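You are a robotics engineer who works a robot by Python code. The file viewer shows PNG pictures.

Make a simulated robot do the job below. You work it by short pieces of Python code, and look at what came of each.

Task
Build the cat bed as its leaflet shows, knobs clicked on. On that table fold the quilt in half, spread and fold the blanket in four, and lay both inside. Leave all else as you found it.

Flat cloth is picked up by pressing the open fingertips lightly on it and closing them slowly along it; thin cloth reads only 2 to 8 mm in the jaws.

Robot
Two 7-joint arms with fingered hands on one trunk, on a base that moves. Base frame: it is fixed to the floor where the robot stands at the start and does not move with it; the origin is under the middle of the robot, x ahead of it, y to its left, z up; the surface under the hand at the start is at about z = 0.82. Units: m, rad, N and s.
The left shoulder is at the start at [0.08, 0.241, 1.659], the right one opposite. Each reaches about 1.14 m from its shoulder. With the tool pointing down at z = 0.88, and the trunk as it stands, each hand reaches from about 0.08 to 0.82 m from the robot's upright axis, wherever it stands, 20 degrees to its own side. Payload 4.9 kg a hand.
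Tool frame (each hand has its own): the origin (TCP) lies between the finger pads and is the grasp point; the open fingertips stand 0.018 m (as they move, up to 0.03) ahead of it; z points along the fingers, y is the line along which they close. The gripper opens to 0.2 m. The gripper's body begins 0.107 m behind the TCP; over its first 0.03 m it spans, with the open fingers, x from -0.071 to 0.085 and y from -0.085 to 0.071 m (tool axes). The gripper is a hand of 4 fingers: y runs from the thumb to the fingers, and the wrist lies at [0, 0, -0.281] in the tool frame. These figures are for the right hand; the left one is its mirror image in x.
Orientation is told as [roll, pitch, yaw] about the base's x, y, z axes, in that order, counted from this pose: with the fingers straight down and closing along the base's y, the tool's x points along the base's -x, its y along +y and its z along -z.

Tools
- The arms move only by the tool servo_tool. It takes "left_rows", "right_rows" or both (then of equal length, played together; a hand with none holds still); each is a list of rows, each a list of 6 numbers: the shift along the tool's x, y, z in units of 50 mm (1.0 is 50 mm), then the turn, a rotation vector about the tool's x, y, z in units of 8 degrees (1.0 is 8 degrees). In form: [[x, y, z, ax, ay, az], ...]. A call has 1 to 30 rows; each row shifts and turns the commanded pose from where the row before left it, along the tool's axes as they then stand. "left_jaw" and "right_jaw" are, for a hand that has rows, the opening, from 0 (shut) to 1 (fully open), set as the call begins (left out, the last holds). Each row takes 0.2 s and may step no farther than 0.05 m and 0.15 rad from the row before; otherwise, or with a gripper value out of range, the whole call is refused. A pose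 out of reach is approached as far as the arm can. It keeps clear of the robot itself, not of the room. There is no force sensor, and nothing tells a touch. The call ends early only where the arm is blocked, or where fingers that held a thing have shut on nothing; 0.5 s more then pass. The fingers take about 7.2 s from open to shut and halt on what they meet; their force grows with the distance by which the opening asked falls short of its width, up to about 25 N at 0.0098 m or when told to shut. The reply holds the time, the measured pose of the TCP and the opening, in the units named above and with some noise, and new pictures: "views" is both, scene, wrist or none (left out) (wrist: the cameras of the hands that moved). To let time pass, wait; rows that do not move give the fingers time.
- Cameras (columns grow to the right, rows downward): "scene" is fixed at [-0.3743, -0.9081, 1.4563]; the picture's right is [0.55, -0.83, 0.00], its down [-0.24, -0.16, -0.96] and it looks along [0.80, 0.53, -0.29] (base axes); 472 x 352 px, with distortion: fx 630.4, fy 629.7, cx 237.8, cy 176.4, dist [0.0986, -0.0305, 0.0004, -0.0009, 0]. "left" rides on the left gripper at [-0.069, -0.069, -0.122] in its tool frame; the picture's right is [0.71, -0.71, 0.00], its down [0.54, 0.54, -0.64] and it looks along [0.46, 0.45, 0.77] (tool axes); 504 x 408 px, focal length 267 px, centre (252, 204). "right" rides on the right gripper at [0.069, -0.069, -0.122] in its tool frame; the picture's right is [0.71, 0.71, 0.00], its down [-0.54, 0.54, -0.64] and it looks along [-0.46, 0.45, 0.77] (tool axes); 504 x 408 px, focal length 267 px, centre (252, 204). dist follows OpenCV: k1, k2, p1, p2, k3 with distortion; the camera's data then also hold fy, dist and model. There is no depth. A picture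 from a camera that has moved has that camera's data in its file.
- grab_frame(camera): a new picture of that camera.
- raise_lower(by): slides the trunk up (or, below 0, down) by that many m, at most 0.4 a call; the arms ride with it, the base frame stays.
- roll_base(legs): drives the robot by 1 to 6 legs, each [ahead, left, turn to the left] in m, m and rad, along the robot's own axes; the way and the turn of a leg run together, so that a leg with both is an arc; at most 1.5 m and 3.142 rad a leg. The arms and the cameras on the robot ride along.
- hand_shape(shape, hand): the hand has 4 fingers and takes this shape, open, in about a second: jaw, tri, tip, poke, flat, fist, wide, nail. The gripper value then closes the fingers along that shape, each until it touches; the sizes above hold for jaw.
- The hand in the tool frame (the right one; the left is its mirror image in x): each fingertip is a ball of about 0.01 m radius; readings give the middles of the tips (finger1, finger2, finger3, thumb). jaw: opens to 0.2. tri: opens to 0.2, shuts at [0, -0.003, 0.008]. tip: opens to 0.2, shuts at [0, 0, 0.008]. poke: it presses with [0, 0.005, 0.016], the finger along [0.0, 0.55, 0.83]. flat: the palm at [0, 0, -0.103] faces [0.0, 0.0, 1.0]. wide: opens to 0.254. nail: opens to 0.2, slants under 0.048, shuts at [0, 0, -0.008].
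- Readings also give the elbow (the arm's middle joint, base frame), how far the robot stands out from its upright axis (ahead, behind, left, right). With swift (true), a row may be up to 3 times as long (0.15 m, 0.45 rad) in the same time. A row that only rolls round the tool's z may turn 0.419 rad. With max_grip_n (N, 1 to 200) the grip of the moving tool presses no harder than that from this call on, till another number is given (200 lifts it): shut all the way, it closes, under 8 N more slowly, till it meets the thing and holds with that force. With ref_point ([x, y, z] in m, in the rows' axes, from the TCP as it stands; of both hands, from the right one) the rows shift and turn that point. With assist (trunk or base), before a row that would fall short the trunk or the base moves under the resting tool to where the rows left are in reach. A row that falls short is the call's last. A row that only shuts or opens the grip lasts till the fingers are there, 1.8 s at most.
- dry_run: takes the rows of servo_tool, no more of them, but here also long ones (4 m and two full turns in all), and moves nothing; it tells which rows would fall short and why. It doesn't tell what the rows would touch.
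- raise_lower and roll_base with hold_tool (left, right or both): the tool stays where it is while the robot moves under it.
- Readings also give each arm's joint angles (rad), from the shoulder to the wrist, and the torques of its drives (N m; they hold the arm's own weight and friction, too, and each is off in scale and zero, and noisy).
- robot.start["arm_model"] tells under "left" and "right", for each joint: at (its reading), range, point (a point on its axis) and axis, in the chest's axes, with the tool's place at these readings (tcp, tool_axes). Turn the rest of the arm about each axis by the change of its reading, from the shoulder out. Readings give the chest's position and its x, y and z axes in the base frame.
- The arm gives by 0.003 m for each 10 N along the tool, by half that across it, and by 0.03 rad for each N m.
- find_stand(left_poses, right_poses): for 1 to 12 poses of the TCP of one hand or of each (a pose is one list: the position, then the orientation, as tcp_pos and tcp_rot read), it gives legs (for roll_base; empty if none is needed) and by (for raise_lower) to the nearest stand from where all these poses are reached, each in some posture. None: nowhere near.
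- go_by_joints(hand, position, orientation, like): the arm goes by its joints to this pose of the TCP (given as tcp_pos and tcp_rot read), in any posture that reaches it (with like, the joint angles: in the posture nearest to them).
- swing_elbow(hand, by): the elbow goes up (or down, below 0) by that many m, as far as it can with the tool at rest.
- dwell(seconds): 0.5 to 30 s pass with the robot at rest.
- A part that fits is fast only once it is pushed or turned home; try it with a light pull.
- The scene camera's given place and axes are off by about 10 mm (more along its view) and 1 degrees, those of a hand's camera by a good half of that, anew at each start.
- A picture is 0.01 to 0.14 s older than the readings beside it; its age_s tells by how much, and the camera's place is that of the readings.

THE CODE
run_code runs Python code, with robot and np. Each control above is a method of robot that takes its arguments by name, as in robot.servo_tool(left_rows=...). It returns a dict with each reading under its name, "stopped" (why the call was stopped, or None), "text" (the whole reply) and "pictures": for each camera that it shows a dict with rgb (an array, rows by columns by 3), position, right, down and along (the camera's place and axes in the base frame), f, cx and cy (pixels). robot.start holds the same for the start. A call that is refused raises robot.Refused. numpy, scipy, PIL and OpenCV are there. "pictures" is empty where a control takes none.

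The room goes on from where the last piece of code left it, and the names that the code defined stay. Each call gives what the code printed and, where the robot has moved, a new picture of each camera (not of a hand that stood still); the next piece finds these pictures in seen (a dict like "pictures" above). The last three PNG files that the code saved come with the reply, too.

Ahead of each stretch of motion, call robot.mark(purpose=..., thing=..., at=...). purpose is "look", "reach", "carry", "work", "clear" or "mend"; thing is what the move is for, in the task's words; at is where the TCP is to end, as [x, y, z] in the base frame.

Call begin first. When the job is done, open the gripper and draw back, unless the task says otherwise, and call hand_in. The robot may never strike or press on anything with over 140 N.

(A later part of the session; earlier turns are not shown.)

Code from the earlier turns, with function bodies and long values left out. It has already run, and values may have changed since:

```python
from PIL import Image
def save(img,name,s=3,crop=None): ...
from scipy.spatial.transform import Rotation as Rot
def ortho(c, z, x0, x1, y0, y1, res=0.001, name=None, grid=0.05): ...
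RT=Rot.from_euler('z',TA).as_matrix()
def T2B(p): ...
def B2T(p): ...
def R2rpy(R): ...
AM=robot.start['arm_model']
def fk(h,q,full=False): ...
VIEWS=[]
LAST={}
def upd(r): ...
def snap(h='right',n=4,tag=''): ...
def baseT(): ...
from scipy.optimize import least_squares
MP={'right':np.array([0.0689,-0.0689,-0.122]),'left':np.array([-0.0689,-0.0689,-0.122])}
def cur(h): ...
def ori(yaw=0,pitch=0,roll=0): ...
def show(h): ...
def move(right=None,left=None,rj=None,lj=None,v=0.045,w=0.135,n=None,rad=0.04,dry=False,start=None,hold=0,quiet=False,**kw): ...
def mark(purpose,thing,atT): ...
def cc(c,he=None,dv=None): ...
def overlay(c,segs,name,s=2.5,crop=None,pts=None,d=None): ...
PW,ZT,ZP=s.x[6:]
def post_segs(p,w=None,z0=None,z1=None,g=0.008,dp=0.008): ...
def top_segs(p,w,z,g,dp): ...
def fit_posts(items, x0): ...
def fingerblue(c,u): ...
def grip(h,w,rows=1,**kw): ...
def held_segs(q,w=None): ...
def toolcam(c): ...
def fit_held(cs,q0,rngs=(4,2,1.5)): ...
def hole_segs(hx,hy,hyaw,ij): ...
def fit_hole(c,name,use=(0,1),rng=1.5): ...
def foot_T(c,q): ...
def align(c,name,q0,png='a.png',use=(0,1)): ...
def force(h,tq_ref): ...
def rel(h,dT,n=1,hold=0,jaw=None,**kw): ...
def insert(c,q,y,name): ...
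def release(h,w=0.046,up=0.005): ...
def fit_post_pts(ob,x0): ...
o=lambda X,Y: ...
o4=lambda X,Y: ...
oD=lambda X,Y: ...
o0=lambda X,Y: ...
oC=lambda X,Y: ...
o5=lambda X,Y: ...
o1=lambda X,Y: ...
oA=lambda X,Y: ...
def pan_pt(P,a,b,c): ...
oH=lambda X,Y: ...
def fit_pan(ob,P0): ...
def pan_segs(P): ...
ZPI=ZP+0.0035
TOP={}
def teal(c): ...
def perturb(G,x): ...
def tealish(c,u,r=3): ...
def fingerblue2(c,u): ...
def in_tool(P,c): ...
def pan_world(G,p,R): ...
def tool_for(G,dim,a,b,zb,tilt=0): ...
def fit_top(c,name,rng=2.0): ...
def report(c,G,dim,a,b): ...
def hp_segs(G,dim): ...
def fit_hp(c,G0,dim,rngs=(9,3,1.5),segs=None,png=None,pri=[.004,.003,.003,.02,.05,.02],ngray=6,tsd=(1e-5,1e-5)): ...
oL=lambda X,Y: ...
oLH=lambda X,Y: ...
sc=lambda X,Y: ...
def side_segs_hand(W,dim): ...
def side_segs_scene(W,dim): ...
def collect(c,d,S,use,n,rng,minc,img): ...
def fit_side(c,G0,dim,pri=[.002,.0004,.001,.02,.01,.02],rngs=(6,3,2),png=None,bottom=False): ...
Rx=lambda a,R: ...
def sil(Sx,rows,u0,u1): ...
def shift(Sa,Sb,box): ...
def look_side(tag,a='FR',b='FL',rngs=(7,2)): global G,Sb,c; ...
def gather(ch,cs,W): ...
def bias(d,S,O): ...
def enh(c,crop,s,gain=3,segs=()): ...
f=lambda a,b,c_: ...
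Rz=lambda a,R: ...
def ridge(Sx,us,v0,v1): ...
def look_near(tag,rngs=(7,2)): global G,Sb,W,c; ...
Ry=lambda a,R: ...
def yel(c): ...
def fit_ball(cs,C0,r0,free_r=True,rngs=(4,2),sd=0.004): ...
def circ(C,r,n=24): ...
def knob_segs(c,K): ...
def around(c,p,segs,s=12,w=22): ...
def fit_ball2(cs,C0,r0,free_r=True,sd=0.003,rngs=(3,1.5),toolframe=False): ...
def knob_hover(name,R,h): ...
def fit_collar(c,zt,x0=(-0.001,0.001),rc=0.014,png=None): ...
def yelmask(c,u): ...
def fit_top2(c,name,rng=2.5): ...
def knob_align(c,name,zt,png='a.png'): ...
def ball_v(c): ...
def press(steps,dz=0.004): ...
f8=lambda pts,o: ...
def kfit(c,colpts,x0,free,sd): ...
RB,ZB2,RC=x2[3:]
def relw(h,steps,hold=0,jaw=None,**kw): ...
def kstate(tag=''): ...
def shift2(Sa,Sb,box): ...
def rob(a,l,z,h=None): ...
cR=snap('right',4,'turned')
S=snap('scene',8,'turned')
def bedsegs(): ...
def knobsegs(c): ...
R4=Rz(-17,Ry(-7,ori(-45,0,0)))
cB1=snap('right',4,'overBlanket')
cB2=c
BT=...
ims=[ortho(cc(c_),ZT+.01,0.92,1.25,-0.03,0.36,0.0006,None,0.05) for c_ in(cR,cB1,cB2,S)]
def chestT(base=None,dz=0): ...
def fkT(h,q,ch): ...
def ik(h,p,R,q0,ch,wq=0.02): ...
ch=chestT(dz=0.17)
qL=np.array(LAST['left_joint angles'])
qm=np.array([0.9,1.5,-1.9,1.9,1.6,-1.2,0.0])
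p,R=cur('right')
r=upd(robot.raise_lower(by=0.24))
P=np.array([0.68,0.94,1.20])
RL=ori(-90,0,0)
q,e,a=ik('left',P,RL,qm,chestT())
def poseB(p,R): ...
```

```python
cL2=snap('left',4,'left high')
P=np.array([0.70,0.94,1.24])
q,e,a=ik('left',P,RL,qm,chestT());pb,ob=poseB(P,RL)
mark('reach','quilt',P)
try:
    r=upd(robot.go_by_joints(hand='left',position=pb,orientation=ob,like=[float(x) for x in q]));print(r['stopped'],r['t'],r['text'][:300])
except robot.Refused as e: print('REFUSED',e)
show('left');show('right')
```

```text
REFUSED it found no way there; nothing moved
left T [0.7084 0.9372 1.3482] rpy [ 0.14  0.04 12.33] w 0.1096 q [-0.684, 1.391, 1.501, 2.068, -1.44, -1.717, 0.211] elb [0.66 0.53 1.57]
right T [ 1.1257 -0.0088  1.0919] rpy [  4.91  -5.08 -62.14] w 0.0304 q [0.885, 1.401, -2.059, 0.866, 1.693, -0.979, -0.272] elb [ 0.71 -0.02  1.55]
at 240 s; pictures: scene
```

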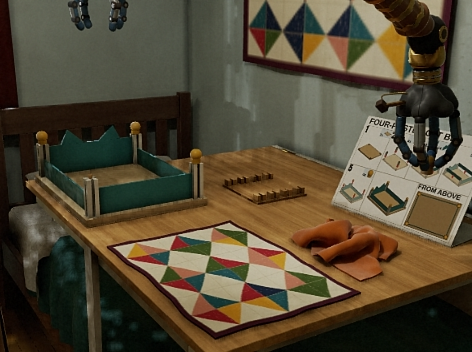

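```python
ch=chestT();qL=np.array(LAST['left_joint angles']);bx,by,bh=baseT()
def dev(h,qa,qb,ch,pr=False):
    pa=fkT(h,qa,ch)[0];pb=fkT(h,qb,ch)[0];D=[];Z=[];E=[]
    for s in np.linspace(0,1,11):
        t,R,pts=fkT(h,qa+(qb-qa)*s,ch);k=np.clip((t-pa)@(pb-pa)/max(1e-9,(pb-pa)@(pb-pa)),0,1);D.append(np.linalg.norm(t-pa-k*(pb-pa)));Z.append(t[2]);E.append(np.hypot(pts[3][0]-bx,pts[3][1]-by))
        if pr: print('  ',t.round(2),R[:,2].round(2),'elb',pts[3].round(2),round(E[-1],2))
    return round(max(D),3),round(min(Z)-min(pa[2],pb[2]),3),round(min(E),3)
def ik3(h,p,R,q0,ch,j3):
    lo,hi=np.array(AM[h]['range']).T
    def f(q):
        t,Rt,_=fkT(h,q,ch);return np.r_[(t-p)*10,Rot.from_matrix(Rt@R.T).as_rotvec()*2,(q[2]-j3)*2,(q-q0)*.005]
    s=least_squares(f,np.clip(q0,lo+.02,hi-.02),bounds=(lo+.01,hi-.01));return s.x,np.linalg.norm(s.fun[:7])
for P1 in([0.8,0.95,1.15],[0.85,1.0,1.15],[0.75,1.0,1.12]):
  for j3 in(0.2,0,-0.3,-0.6):
    q1,e=ik3('left',np.array(P1),ori(-40,0,0),np.array([0.3,0.6,j3,1.4,0,-1.8,0.4]),ch,j3)
    q2,e2=ik3('left',np.array([0.70,0.94,1.15]),RL,qm,ch,-1.7)
    print(P1,j3,q1.round(2),round(e,3),dev('left',qL,q1,ch),dev('left',q1,q2,ch),q2.round(2),round(e2,3))
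```

```text
[0.8, 0.95, 1.15] 0.2 [ 0.05  0.36  0.2   1.76 -0.09 -2.    0.38] 0.249 (np.float64(0.195), np.float64(0.0), np.float64(0.394)) (np.float64(0.229), np.float64(0.0), np.float64(0.394)) [ 1.34  1.02 -1.7   1.98  1.01 -1.68  0.44] 0.0
[0.8, 0.95, 1.15] 0 [ 0.22  0.35  0.    1.77 -0.01 -2.    0.45] 0.255 (np.float64(0.227), np.float64(0.0), np.float64(0.406)) (np.float64(0.193), np.float64(0.0), np.float64(0.406)) [ 1.34  1.02 -1.7   1.98  1.01 -1.68  0.44] 0.0
[0.8, 0.95, 1.15] -0.3 [ 0.47  0.37 -0.31  1.76  0.12 -2.    0.55] 0.244 (np.float64(0.276), np.float64(0.0), np.float64(0.429)) (np.float64(0.139), np.float64(0.0), np.float64(0.429)) [ 1.34  1.02 -1.7   1.98  1.01 -1.68  0.44] 0.0
[0.8, 0.95, 1.15] -0.6 [ 0.7   0.43 -0.61  1.74  0.28 -2.    0.67] 0.195 (np.float64(0.33), np.float64(0.0), np.float64(0.464)) (np.float64(0.086), np.float64(0.0), np.float64(0.465)) [ 1.34  1.02 -1.7   1.98  1.01 -1.68  0.44] 0.0
[0.85, 1.0, 1.15] 0.2 [ 0.11  0.55  0.2   1.49 -0.12 -2.    0.32] 0.051 (np.float64(0.215), np.float64(0.0), np.float64(0.462)) (np.float64(0.204), np.float64(0.0), np.float64(0.462)) [ 1.34  1.02 -1.7   1.98  1.01 -1.68  0.44] 0.0
[0.85, 1.0, 1.15] 0 [ 0.25  0.54  0.    1.49 -0.01 -2.    0.41] 0.063 (np.float64(0.251), np.float64(0.0), np.float64(0.464)) (np.float64(0.166), np.float64(0.0), np.float64(0.474)) [ 1.34  1.02 -1.7   1.98  1.01 -1.68  0.44] 0.0
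[0.85, 1.0, 1.15] -0.3 [ 0.46  0.56 -0.3   1.49  0.17 -2.    0.54] 0.039 (np.float64(0.305), np.float64(0.0), np.float64(0.464)) (np.float64(0.113), np.float64(0.0), np.float64(0.498)) [ 1.34  1.02 -1.7   1.98  1.01 -1.68  0.44] 0.0
[0.85, 1.0, 1.15] -0.6 [ 0.65  0.62 -0.6   1.48  0.36 -1.98  0.68] 0.0 (np.float64(0.36), np.float64(0.0), np.float64(0.464)) (np.float64(0.069), np.float64(0.0), np.float64(0.529)) [ 1.34  1.02 -1.7   1.98  1.01 -1.68  0.44] 0.0
[0.75, 1.0, 1.12] 0.2 [ 0.17  0.31  0.2   1.77 -0.08 -2.    0.27] 0.151 (np.float64(0.204), np.float64(-0.0), np.float64(0.392)) (np.float64(0.261), np.float64(0.0), np.float64(0.392)) [ 1.34  1.02 -1.7   1.98  1.01 -1.68  0.44] 0.0
[0.75, 1.0, 1.12] 0 [ 0.33  0.3   0.    1.77 -0.   -2.    0.33] 0.156 (np.float64(0.235), np.float64(-0.0), np.float64(0.401)) (np.float64(0.227), np.float64(0.0), np.float64(0.401)) [ 1.34  1.02 -1.7   1.98  1.01 -1.68  0.44] 0.0
[0.75, 1.0, 1.12] -0.3 [ 0.58  0.32 -0.3   1.77  0.1  -2.    0.42] 0.147 (np.float64(0.282), np.float64(0.0), np.float64(0.42)) (np.float64(0.175), np.float64(0.0), np.float64(0.42)) [ 1.34  1.02 -1.7   1.98  1.01 -1.68  0.44] 0.0
[0.75, 1.0, 1.12] -0.6 [ 0.82  0.37 -0.61  1.76  0.23 -2.    0.53] 0.112 (np.float64(0.33), np.float64(0.0), np.float64(0.448)) (np.float64(0.122), np.float64(0.0), np.float64(0.448)) [ 1.34  1.02 -1.7   1.98  1.01 -1.68  0.44] 0.0
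at 240 s; pictures: none, as the robot has not moved
```

```python
from scipy.optimize import minimize
P2=np.array([0.74,0.97,1.16])
q2,e2=ik3('left',P2,RL,qm,ch,-1.55);print(q2.round(2),e2,fkT('left',q2,ch)[2][3].round(2))
lo,hi=np.array(AM['left']['range']).T
def devf(qa,qb):
    pa=fkT('left',qa,ch)[0];pb=fkT('left',qb,ch)[0];D=[]
    for s in (0.3,0.5,0.7):
        t=fkT('left',qa+(qb-qa)*s,ch)[0];k=np.clip((t-pa)@(pb-pa)/max(1e-9,(pb-pa)@(pb-pa)),0,1);D.append(np.linalg.norm(t-pa-k*(pb-pa)))
    return max(D)
def obj(q):
    t,R,pts=fkT('left',q,ch)
    return max(devf(qL,q),devf(q,q2))+5*max(0,1.14-t[2])+0.1*np.linalg.norm(t-[0.75,0.95,1.22])+2*max(0,t[0]-1.0)+2*max(0,t[1]-1.1)+0.05*(1+R[2,2])
s=minimize(obj,np.array([0.1,0.5,0.1,1.6,-0.1,-1.9,0.4]),method='Powell',bounds=list(zip(lo+.06,hi-.06)),options=dict(maxfev=1500,xtol=1e-2,ftol=1e-3));q1=s.x
print(q1.round(2),dev('left',qL,q1,ch,True),dev('left',q1,q2,ch,True))
```

```text
[ 1.26  0.97 -1.55  1.85  0.98 -1.74  0.33] 3.2416041897508055e-05 [0.34 1.07 1.39]
   [0.71 0.95 1.34] [-0.   -0.01 -1.  ] elb [0.67 0.54 1.57] 0.46
   [0.77 1.06 1.4 ] [ 0.16  0.31 -0.94] elb [0.68 0.57 1.58] 0.48
   [0.81 1.17 1.5 ] [ 0.29  0.6  -0.75] elb [0.69 0.6  1.59] 0.5
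   [0.84 1.24 1.62] [ 0.36  0.81 -0.46] elb [0.7  0.63 1.59] 0.52
   [0.84 1.29 1.75] [ 0.35  0.93 -0.13] elb [0.71 0.66 1.6 ] 0.54
   [0.82 1.3  1.89] [0.28 0.94 0.2 ] elb [0.71 0.69 1.61] 0.55
   [0.78 1.29 2.01] [0.15 0.86 0.49] elb [0.71 0.72 1.61] 0.57
   [0.74 1.25 2.1 ] [-0.03  0.71  0.71] elb [0.71 0.76 1.62] 0.58
   [0.69 1.2  2.17] [-0.21  0.52  0.83] elb [0.7  0.78 1.63] 0.59
   [0.64 1.15 2.2 ] [-0.4   0.32  0.86] elb [0.7  0.81 1.63] 0.61
   [0.6  1.1  2.21] [-0.57  0.14  0.81] elb [0.69 0.84 1.64] 0.62
   [0.6  1.1  2.21] [-0.57  0.14  0.81] elb [0.69 0.84 1.64] 0.62
   [0.65 1.07 2.25] [-0.36  0.12  0.93] elb [0.67 0.89 1.62] 0.64
   [0.74 1.04 2.26] [-0.07  0.08  0.99] elb [0.65 0.93 1.6 ] 0.65
   [0.84 1.01 2.23] [0.26 0.04 0.96] elb [0.63 0.96 1.57] 0.66
   [0.95 1.   2.14] [0.59 0.02 0.81] elb [0.59 0.99 1.55] 0.67
   [1.04 0.99 2.  ] [0.85 0.03 0.52] elb [0.56 1.02 1.52] 0.67
   [1.09 1.   1.82] [0.99 0.05 0.14] elb [0.52 1.04 1.5 ] 0.67
   [1.08 1.01 1.62] [ 0.96  0.08 -0.27] elb [0.48 1.06 1.47] 0.67
   [1.01 1.01 1.43] [ 0.76  0.08 -0.65] elb [0.43 1.07 1.44] 0.67
   [0.89 1.   1.27] [ 0.41  0.05 -0.91] elb [0.39 1.07 1.42] 0.65
   [0.74 0.97 1.16] [ 0.  0. -1.] elb [0.34 1.07 1.39] 0.64
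[ 0.05  1.47  0.49  1.47 -0.15  0.76  2.11] (np.float64(0.323), np.float64(0.0), np.float64(0.464)) (np.float64(0.439), np.float64(0.0), np.float64(0.62))
at 240 s; pictures: none, as the robot has not moved
```

```python
best=[]
for P1 in([0.8,0.95,1.15],[0.85,0.97,1.15],[0.9,1.0,1.15],[0.85,1.05,1.15]):
  for j3 in(0.4,0.2,0.0):
    q1,e=ik3('left',np.array(P1),Rz(25,Ry(-10,ori(-65,0,0))),np.array([0.3,0.6,j3,1.4,0,-1.8,0.4]),ch,j3)
    for P2_,j in(([0.80,0.97,1.16],-1.3),([0.85,0.97,1.16],-1.4)):
        q2,e2=ik3('left',np.array(P2_),RL,qm,ch,j)
        best.append((round(max(devf(qL,q1),devf(q1,q2)),3),round(e,3),P1,j3,P2_,q1,q2))
best.sort(key=lambda b:b[0]+b[1])
for b in best[:6]: print(b[:5],b[5].round(2),b[6].round(2))
```

```text
(np.float64(0.176), np.float64(0.0), [0.8, 0.95, 1.15], 0.4, [0.8, 0.97, 1.16]) [-0.11  0.33  0.4   1.85 -0.13 -1.97  0.32] [ 1.07  0.84 -1.3   1.69  0.83 -1.85  0.2 ]
(np.float64(0.179), np.float64(0.0), [0.85, 0.97, 1.15], 0.4, [0.8, 0.97, 1.16]) [-0.09  0.44  0.4   1.68 -0.17 -1.91  0.3 ] [ 1.07  0.84 -1.3   1.69  0.83 -1.85  0.2 ]
(np.float64(0.188), np.float64(0.0), [0.85, 1.05, 1.15], 0.4, [0.8, 0.97, 1.16]) [ 0.04  0.52  0.4   1.56 -0.17 -1.86  0.19] [ 1.07  0.84 -1.3   1.69  0.83 -1.85  0.2 ]
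(np.float64(0.189), np.float64(0.0), [0.9, 1.0, 1.15], 0.4, [0.8, 0.97, 1.16]) [-0.05  0.57  0.4   1.49 -0.21 -1.83  0.28] [ 1.07  0.84 -1.3   1.69  0.83 -1.85  0.2 ]
(np.float64(0.195), np.float64(0.0), [0.8, 0.95, 1.15], 0.2, [0.8, 0.97, 1.16]) [ 0.05  0.32  0.2   1.85 -0.07 -1.97  0.39] [ 1.07  0.84 -1.3   1.69  0.83 -1.85  0.2 ]
(np.float64(0.195), np.float64(0.0), [0.8, 0.95, 1.15], 0.2, [0.85, 0.97, 1.16]) [ 0.05  0.32  0.2   1.85 -0.07 -1.97  0.39] [ 0.98  1.01 -1.4   1.54  0.99 -1.69  0.27]
at 240 s; pictures: none, as the robot has not moved
```

```python
q1,q2=best[0][5:7];dev('left',qL,q1,ch,True);dev('left',q1,q2,ch,True)
def gobj(h,q):
    t,R,_=fkT(h,q,chestT());pb,ob=poseB(t,R)
    r=upd(robot.go_by_joints(hand=h,position=pb,orientation=ob,like=[float(x) for x in q]));print(r['stopped'],r['t']);show(h)
mark('reach','quilt',[0.8,0.97,1.16])
try:
    gobj('left',q1);gobj('left',q2)
except robot.Refused as e: print('REFUSED',e)
show('right')
```

```text
[0.71 0.95 1.34] [-0.   -0.01 -1.  ] elb [0.67 0.54 1.57] 0.46
   [0.73 1.   1.36] [ 0.07  0.1  -0.99] elb [0.67 0.57 1.53] 0.47
   [0.75 1.04 1.37] [ 0.14  0.2  -0.97] elb [0.67 0.6  1.49] 0.47
   [0.77 1.06 1.38] [ 0.19  0.28 -0.94] elb [0.65 0.62 1.45] 0.47
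   [0.79 1.08 1.38] [ 0.23  0.33 -0.92] elb [0.64 0.65 1.41] 0.47
   [0.81 1.08 1.37] [ 0.26  0.35 -0.9 ] elb [0.62 0.67 1.37] 0.46
   [0.83 1.07 1.35] [ 0.28  0.34 -0.89] elb [0.59 0.69 1.34] 0.45
   [0.84 1.05 1.31] [ 0.29  0.31 -0.91] elb [0.56 0.71 1.31] 0.43
   [0.84 1.03 1.27] [ 0.27  0.25 -0.93] elb [0.52 0.72 1.28] 0.41
   [0.83 0.99 1.21] [ 0.23  0.17 -0.96] elb [0.48 0.73 1.26] 0.39
   [0.8  0.95 1.15] [ 0.16  0.07 -0.98] elb [0.44 0.74 1.24] 0.37
   [0.8  0.95 1.15] [ 0.16  0.07 -0.98] elb [0.44 0.74 1.24] 0.37
   [0.84 0.94 1.18] [ 0.24  0.05 -0.97] elb [0.46 0.76 1.25] 0.4
   [0.88 0.93 1.22] [ 0.3   0.03 -0.95] elb [0.47 0.78 1.26] 0.42
   [0.9  0.92 1.24] [ 0.34  0.02 -0.94] elb [0.48 0.81 1.27] 0.45
   [0.92 0.91 1.26] [ 0.36  0.01 -0.93] elb [0.49 0.84 1.28] 0.48
   [0.93 0.91 1.27] [ 0.36 -0.   -0.93] elb [0.49 0.87 1.29] 0.5
   [0.92 0.91 1.27] [ 0.33 -0.   -0.94] elb [0.48 0.9  1.31] 0.53
   [0.91 0.92 1.25] [ 0.28 -0.   -0.96] elb [0.47 0.93 1.32] 0.55
   [0.89 0.93 1.23] [ 0.21  0.   -0.98] elb [0.45 0.96 1.33] 0.57
   [0.85 0.95 1.2 ] [ 0.12  0.   -0.99] elb [0.43 0.99 1.34] 0.59
   [0.8  0.97 1.16] [ 0.  0. -1.] elb [0.4  1.02 1.36] 0.61
None 245.6
left T [0.8005 0.95   1.1502] rpy [  9.19  -3.97 -40.21] w 0.1096 q [-0.098, 0.346, 0.407, 1.815, -0.133, -1.951, 0.309] elb [0.44 0.73 1.24]
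None 250.2
left T [0.7991 0.9706 1.16  ] rpy [  0.2    0.12 -89.74] w 0.1096 q [1.07, 0.831, -1.285, 1.662, 0.822, -1.836, 0.169] elb [0.39 1.01 1.35]
right T [ 1.1255 -0.0084  1.0935] rpy [  4.95  -5.15 -62.14] w 0.03 q [0.885, 1.401, -2.058, 0.86, 1.695, -0.979, -0.278] elb [ 0.71 -0.02  1.55]
at 250 s; pictures: scene, left
```

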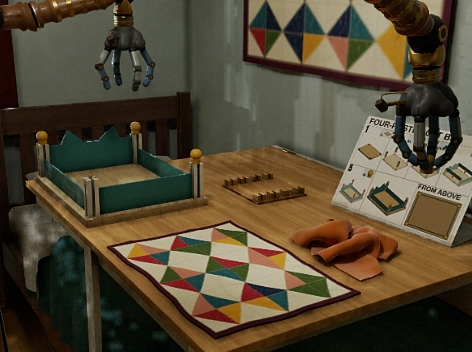

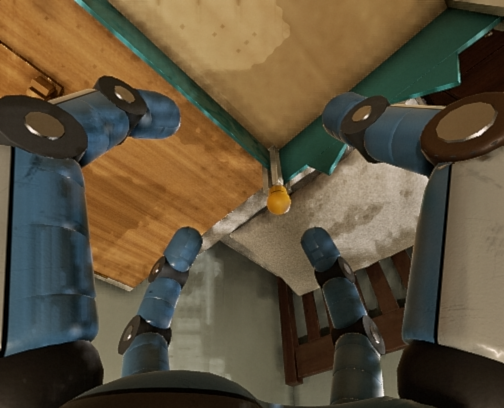

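```python
cL3=snap('left',4,'left ready')
p,R=cur('right');R4b=Rz(17,R4);tgt=np.r_[TOP['NR'][:2],0.953+0.017+ZB2]-R4b@BT
way=[(np.r_[0.80,0.36,1.07],Rz(10,R4)),(np.r_[tgt[0]+0.005,tgt[1]-0.01,1.045],R4b),(tgt,R4b)]
r=move(right=way,dry=True)
if 'every row' in r['text']:
    mark('carry','fourth knob to the near right post',tgt)
    move(right=way)
    c=snap('right',6,'k4 hover');tq0=np.array(LAST['right_joint torques'])
    bt=fit_ball2([c],BT,RB,False,np.array([.0002,.0002,.003]),toolframe=True)
    x,O2=fit_top2(c,'NR');d=cc(c);w=d['tp']+d['tR']@BT;print('ball',w.round(4),'ball-post mm',((w-np.r_[x[:2],ZPI])*1000).round(2))
    Image.fromarray(np.hstack([overlay(c,circ(w-[0,0,ZB2],RC),None,7,(190,90,290,230)),overlay(c,post_segs(x,None,ZPI-.03,ZPI),None,7,(190,90,290,230),[o[2] for o in O2])])).save('a.png')
```

```text
22 rows: every row is in reach
right fingertips at the last pose, as now bent (base frame): [[0.765, 0.408, 0.993], [0.796, 0.394, 0.996], [0.782, 0.363, 0.997], [0.752, 0.377, 0.992]]
right T [0.5585 0.6596 1.0025] rpy [  5.36  -5.04 -45.25] w 0.03 q [0.049, 1.059, -2.053, 1.82, 0.82, -1.372, 1.44] elb [0.72 0.32 1.41]
   rows 22 err mm [ 2.   1.3 -0.7] deg [ 0.21 -0.35  0.  ] t 255.7
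[-0.0003  0.0002  0.0082  0.0178] [25] 0.26
NR [0.5589 0.6573 0.001 ] moved mm [ 1.12 -0.84] 37
ball [0.5599 0.6595 0.9935] ball-post mm [ 0.96  2.16 42.33]
at 256 s; pictures: scene, right, a.png
```

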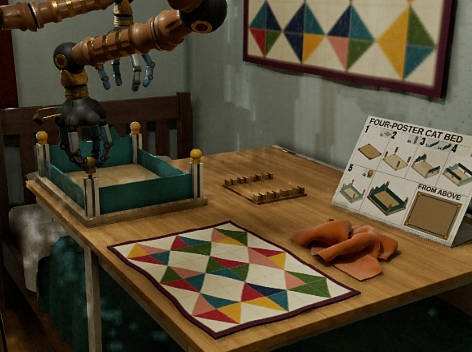

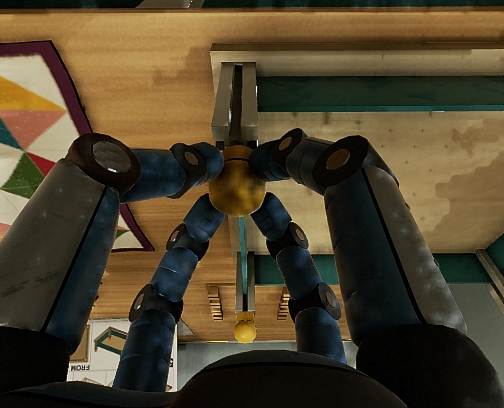

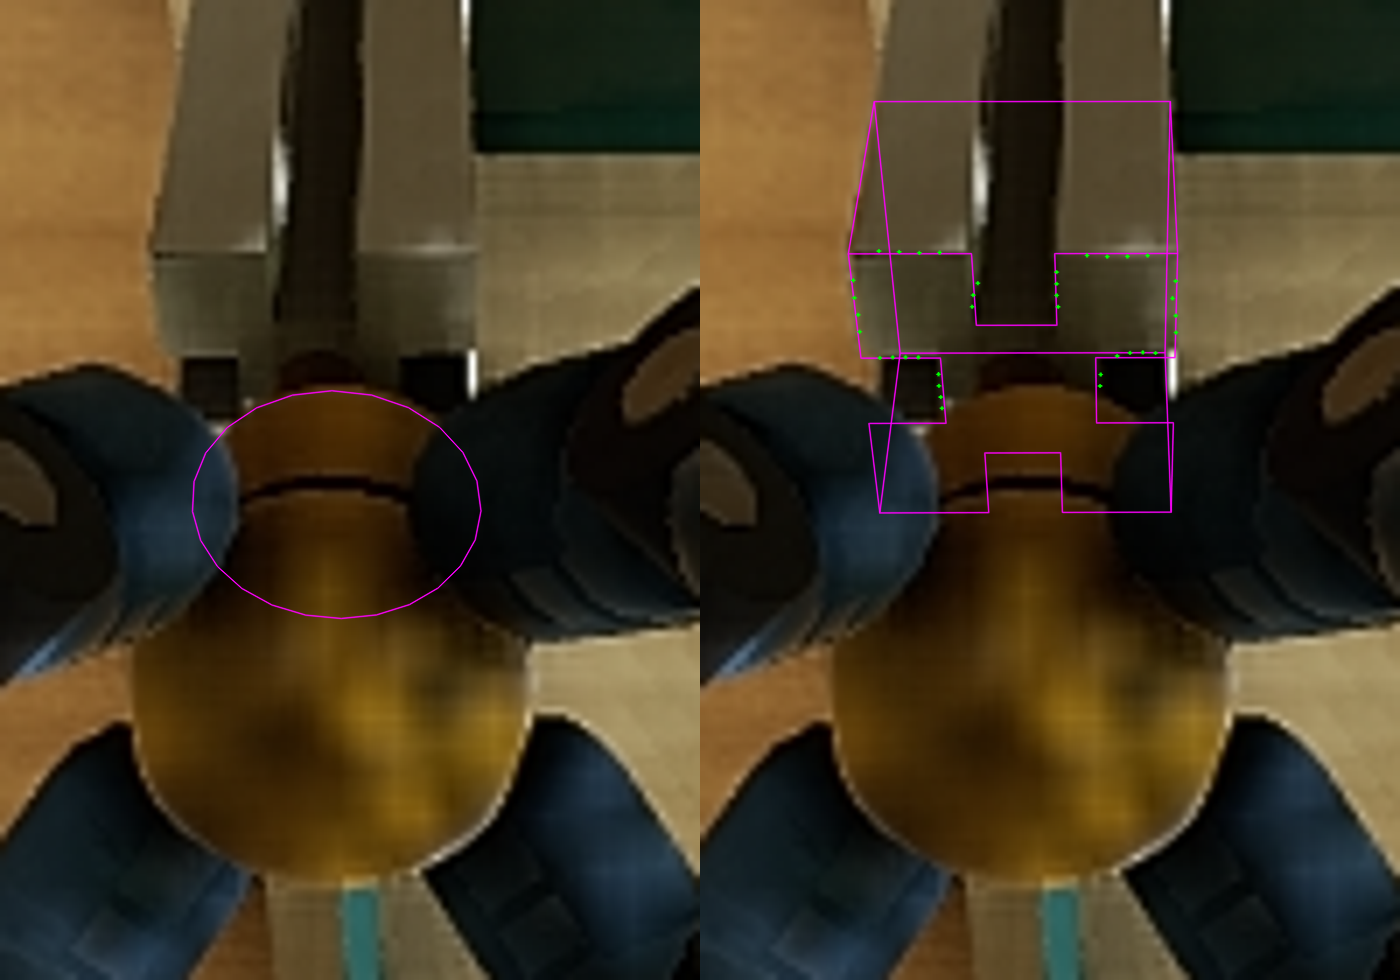

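```python
mark('work','fourth knob on the near right post',tgt-[0,0,0.016])
BT[2]=0.0086
relw('right',[[-0.0006,-0.0018,-0.002],[0,0,-0.004],[0,0,-0.004],[0,0,-0.004]])
L=[kstate()]
if L[-1][1][2]<8 and L[-1][2]<0.957:
    relw('right',[[0,0,-0.002]]*2);L.append(kstate())
    relw('right',[[0,0,-0.003]]*3);L.append(kstate())
Image.fromarray(np.hstack([enh(l[0],(205,100,275,230),6,1.6) for l in L])).save('a.png')
```

```text
relw [0.5575 0.6578 0.9881] moved mm [ -1.   -1.8 -14.4] w 0.03 None
[-0.0002  0.0001  0.008   0.0178] [31] 0.26
   F [-1.6 -1.8 -1.1] knob base z 0.956
relw [0.5573 0.6582 0.9871] moved mm [-0.2  0.4 -1. ] w 0.03 None
[-0.0002  0.0001  0.0075  0.0178] [23] 0.33
   F [-2.8 -3.  11.9] knob base z 0.9555
relw [0.5565 0.6586 0.9849] moved mm [-0.8  0.4 -2.2] w 0.032 None
[-0.0003  0.0007  0.0071  0.0178] [23] 0.31
   F [-1.8 -5.  29.1] knob base z 0.9537
at 259 s; pictures: scene, right, a.png
```

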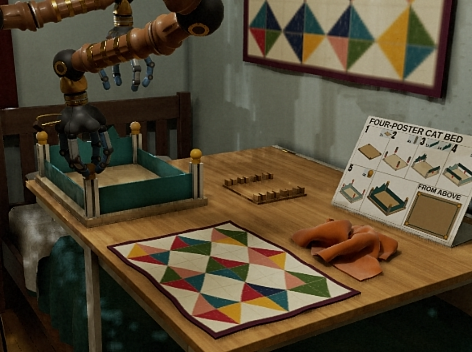

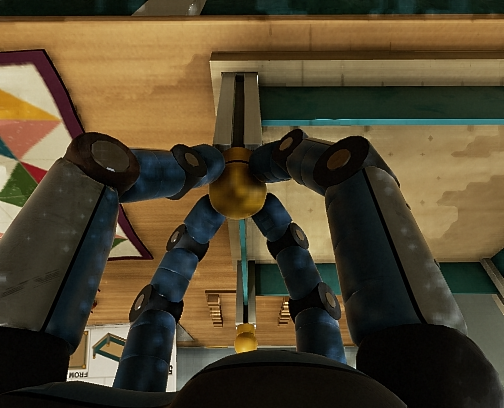

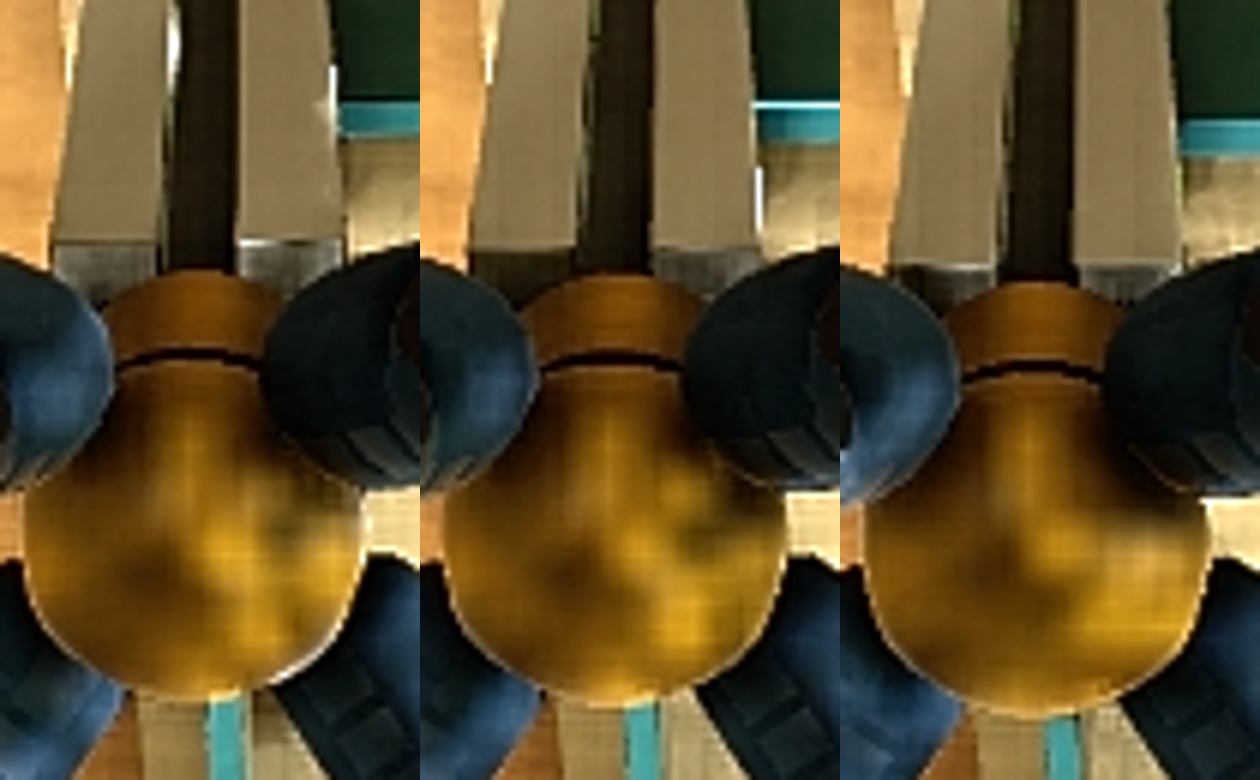

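```python
s0=snap('scene',8,'k4 pressed')
relw('right',[[0,0,0.005],[0,0,0.005],[0,0,0.0045]]);L.append(kstate());s1=snap('scene',8,'k4 pulled')
Image.fromarray(np.hstack([enh(l[0],(200,50,280,180),7,1.6) for l in L[-2:]])).save('a.png')
Image.fromarray(np.hstack([enh(s,(72,158,112,228),12,1.6) for s in(s0,s1)])).save('b.png')
```

```text
relw [0.5573 0.6581 0.989 ] moved mm [ 0.8 -0.5  4.1] w 0.032 None
[-0.0003  0.0005  0.0081  0.0178] [25] 0.41
   F [-0.5 -1.7 -2.5] knob base z 0.9569
at 260 s; pictures: scene, right, a.png, b.png
```

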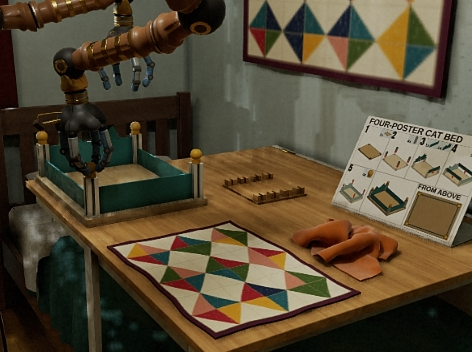

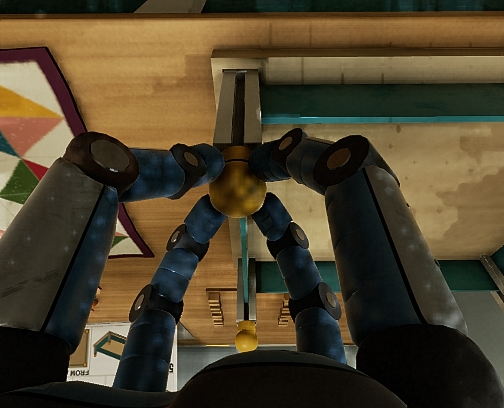

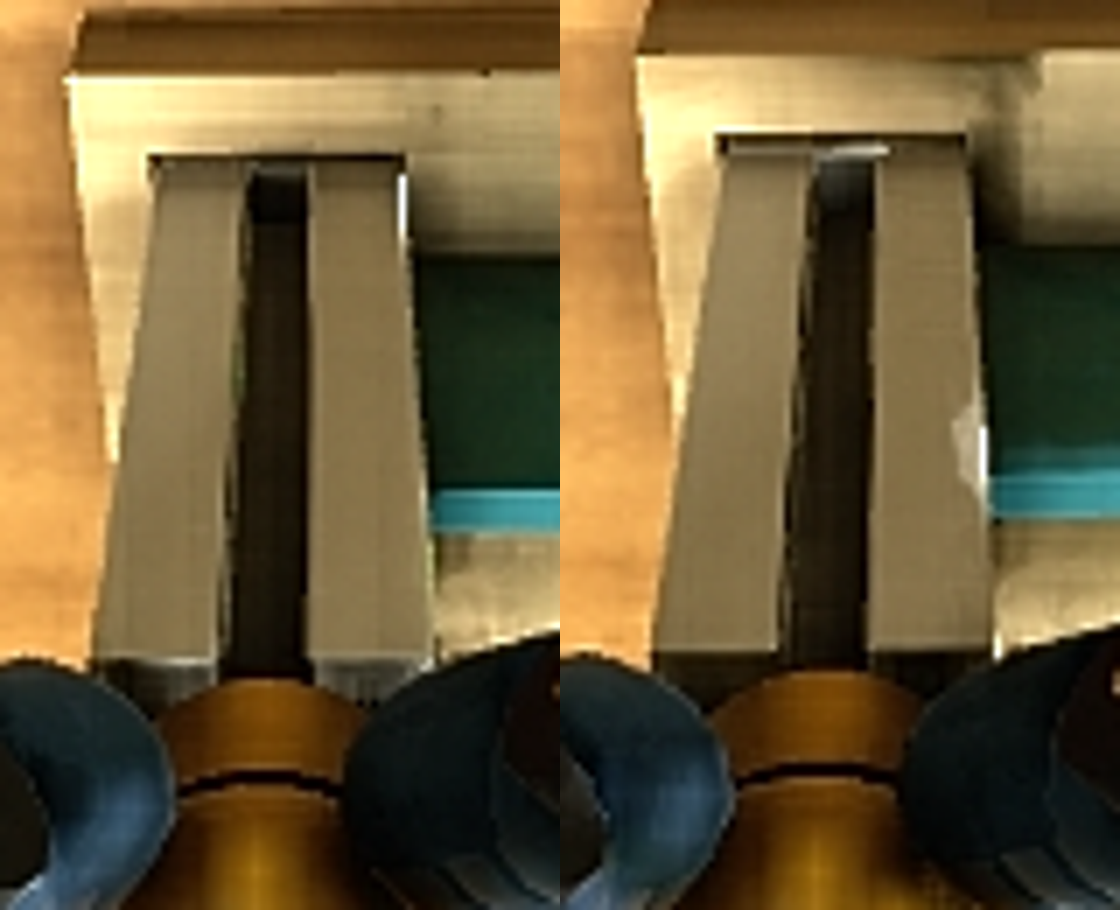

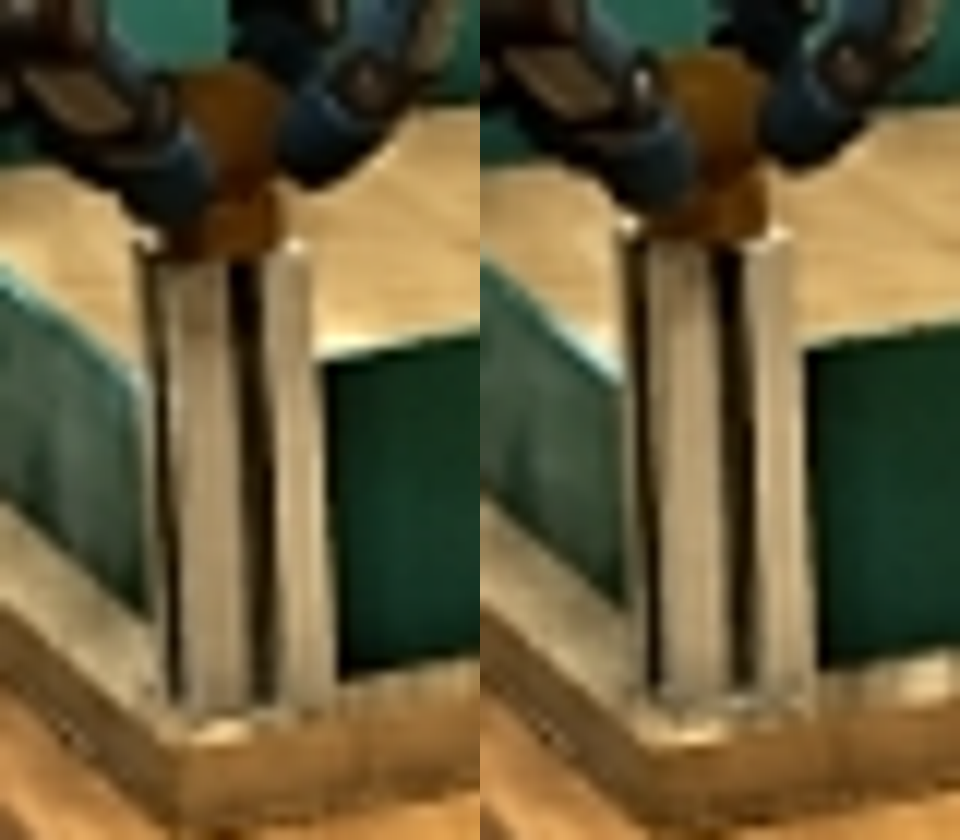

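```python
relw('right',[[0,0,-0.003],[0,0,-0.0035]])
L.append(kstate())
mark('clear','fourth knob on the near right post',[0.557,0.658,1.05])
relw('right',[[0,0,0.003]],hold=2,jaw=0.052)
mark('reach','quilt',[0.8,0.97,1.16])
r=upd(robot.hand_shape(shape='tip',hand='left'));print(r['left_fingertips'],r['left_gripper_width'],r['t'])
S=snap('scene',6,'tipshape');save(S['rgb'],'a.png',6,(50,0,200,120))
```

```text
relw [0.5567 0.6581 0.9856] moved mm [-0.6  0.1 -3.4] w 0.032 None
[-0.0003  0.0006  0.008   0.0178] [23] 0.41
   F [-1.9 -0.7  6.2] knob base z 0.9536
relw [0.5577 0.6577 0.9862] moved mm [ 1.  -0.4  0.6] w 0.0523 None
[[-0.1377, 0.0001, -0.0058], [0.0005, 0.1087, 0.0093], [0.139, 0.0004, -0.008], [-0.0004, -0.1077, 0.0094]] 0.193 262.3
at 262 s; pictures: scene, right, left, a.png
```

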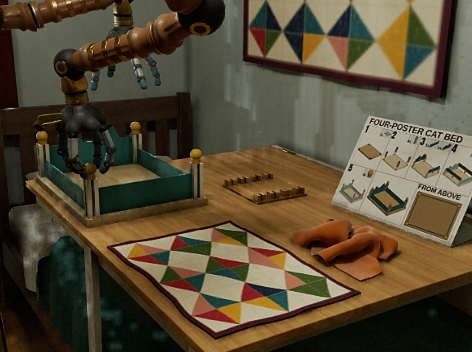

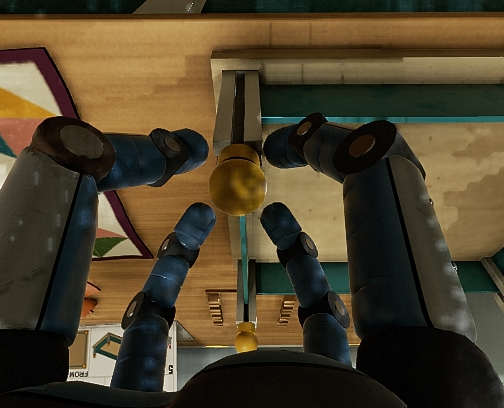

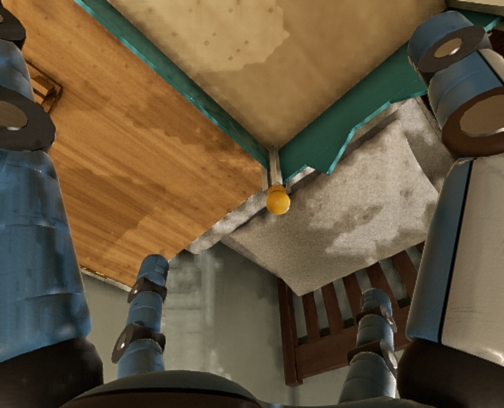

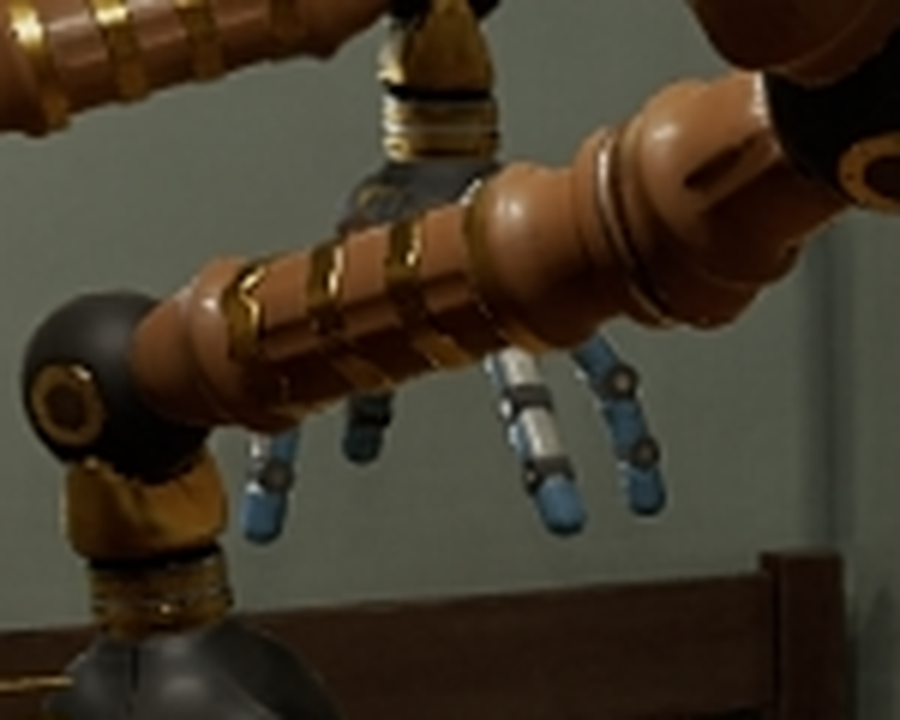

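```python
r=upd(robot.hand_shape(shape='jaw',hand='left'))
pr,Rr=cur('right');pl,Rl=cur('left')
RRq=ori(45,0,0);RLq=ori(135,0,0)
gF=np.array([0.868,0.448,0.90]);gN=np.array([0.569,0.446,0.90])
wr=[(np.r_[pr[:2],1.045],Rr),(np.r_[0.74,0.52,1.06],ori(0,0,0)),(np.r_[gF[:2],1.02],ori(35,0,0)),(np.r_[gF[:2],0.96],RRq),(gF,RRq)]
wl=[(np.r_[0.77,0.96,1.16],ori(-100,0,0)),(np.r_[0.62,0.82,1.13],ori(-150,0,0)),(np.r_[0.57,0.55,1.09],ori(-205,0,0)),(np.r_[gN[:2],1.0],RLq),(gN,RLq)]
r=move(right=wr,left=wl,dry=True)
```

```text
22 rows: every row is in reach
left fingertips at the last pose, as now bent (base frame): [[0.655, 0.288, 0.894], [0.594, 0.145, 0.894], [0.736, 0.082, 0.893], [0.798, 0.225, 0.893]]
right fingertips at the last pose, as now bent (base frame): [[0.939, 0.055, 0.891], [0.959, 0.102, 0.891], [1.006, 0.082, 0.89], [0.985, 0.036, 0.891]]
at 263 s; pictures: scene, left
```

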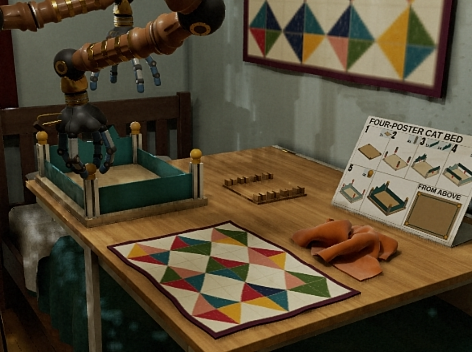

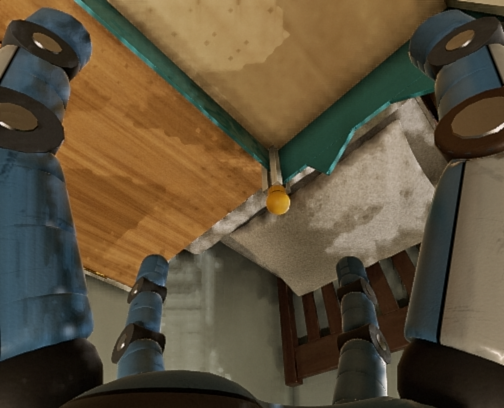

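```python
mark('reach','quilt',gF)
move(right=wr,left=wl,lj=0.05,n=26)
cR=snap('right',6,'quilt hover');cL=snap('left',6,'quilt hover');S=snap('scene',8,'quilt hover')
Image.fromarray(np.hstack([ortho(cc(cR),ZT+.003,0.80,0.96,0.38,0.56,0.0003,None,0.02),ortho(cc(cL),ZT+.003,0.48,0.64,0.38,0.56,0.0003,None,0.02)])).save('a.png')
save(np.hstack([cR['rgb'],cL['rgb']]),'b.png',1.4)
```

```text
right T [0.8669 0.4479 0.8991] rpy [ 0.06 -0.08 44.93] w 0.0515 q [0.463, 1.159, -2.208, 1.319, 1.237, -0.89, -1.033] elb [0.74 0.15 1.45]
   rows 26 err mm [-1.1 -0.1 -0.9] deg [ 0.1  -0.02 -0.07] t 269.5
left T [0.5665 0.4449 0.9019] rpy [  0.05  -0.13 134.55] w 0.0507 q [0.49, 0.672, -2.103, 1.747, 0.574, -1.396, -0.956] elb [0.48 0.84 1.29]
   rows 26 err mm [-2.5 -1.1  1.9] deg [ 0.06  0.13 -0.45] t 269.5
at 270 s; pictures: scene, right, left, a.png, b.png
```

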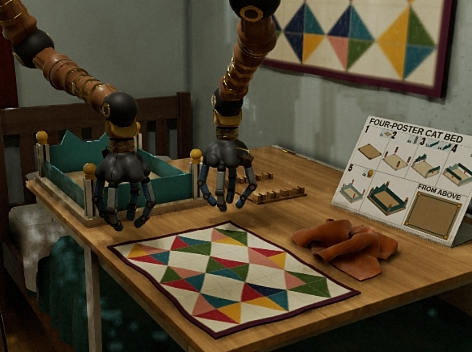

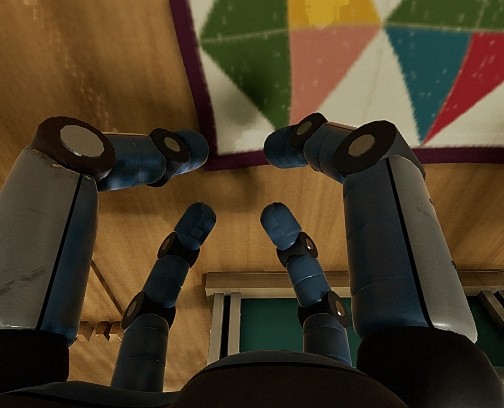

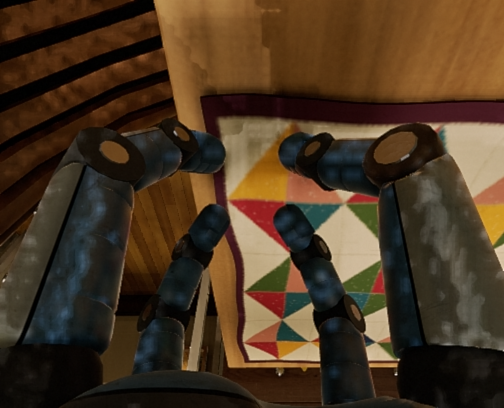

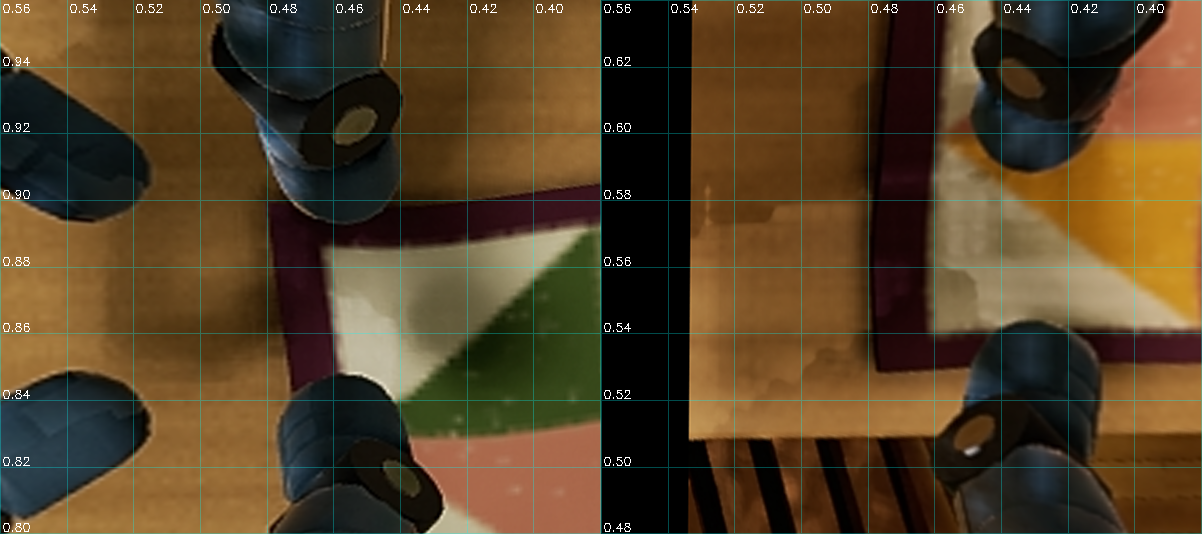

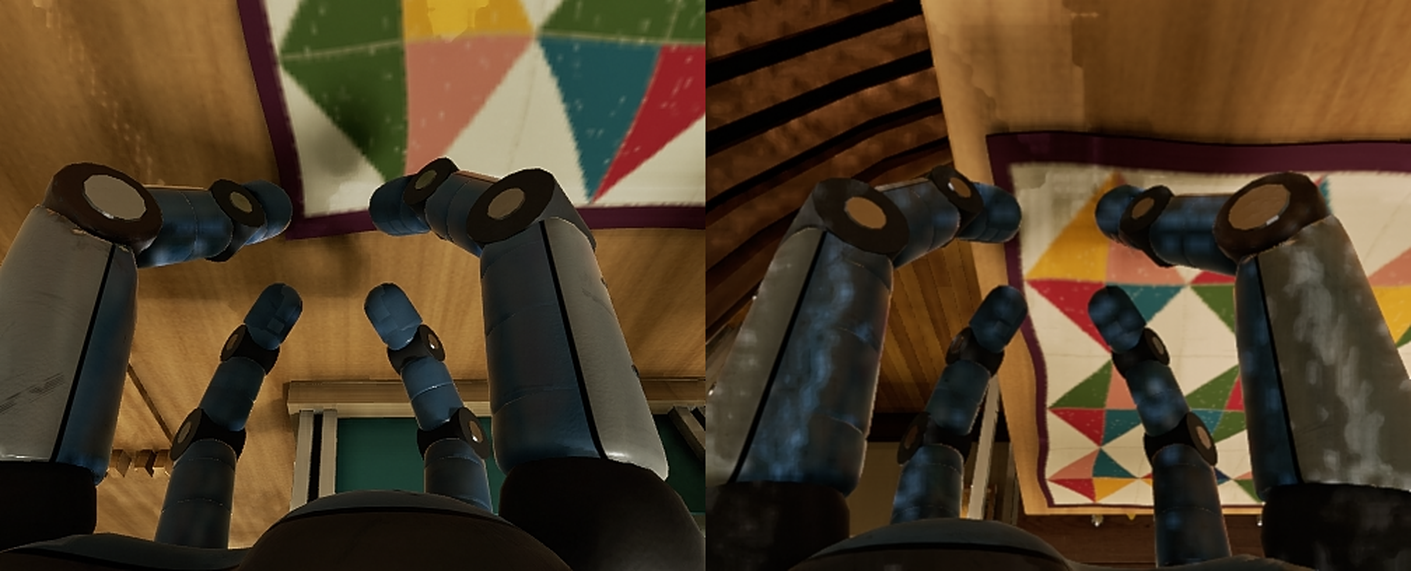

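```python
save(np.hstack([cR['rgb'][95:270,30:420][:, ::-1]]),'a.png',3.2);save(cL['rgb'][95:270,40:470],'b.png',3.2)
k4=[v for v in VIEWS if v['tag']=='k4 hover'][0]
Image.fromarray(np.hstack([ortho(cc(k4),ZT+.003,0.49,0.66,0.34,0.52,0.0003,None,0.02),ortho(cc(cL),ZT+.003,0.49,0.66,0.34,0.52,0.0003,None,0.02)])).save('c.png')
print(cR['tips'],cL['tips'],MP)
```

```text
[[ 0.0357 -0.0002  0.0083]
 [-0.0005  0.0363  0.0087]
 [-0.0364  0.0003  0.0089]
 [ 0.     -0.0343  0.0077]] [[-0.0343  0.      0.0079]
 [-0.0001  0.0341  0.0079]
 [ 0.034  -0.0005  0.0076]
 [ 0.0003 -0.0357  0.0081]] {'right': array([ 0.0689, -0.0689, -0.122 ]), 'left': array([-0.0689, -0.0689, -0.122 ])}
at 270 s; pictures: a.png, b.png, c.png
```

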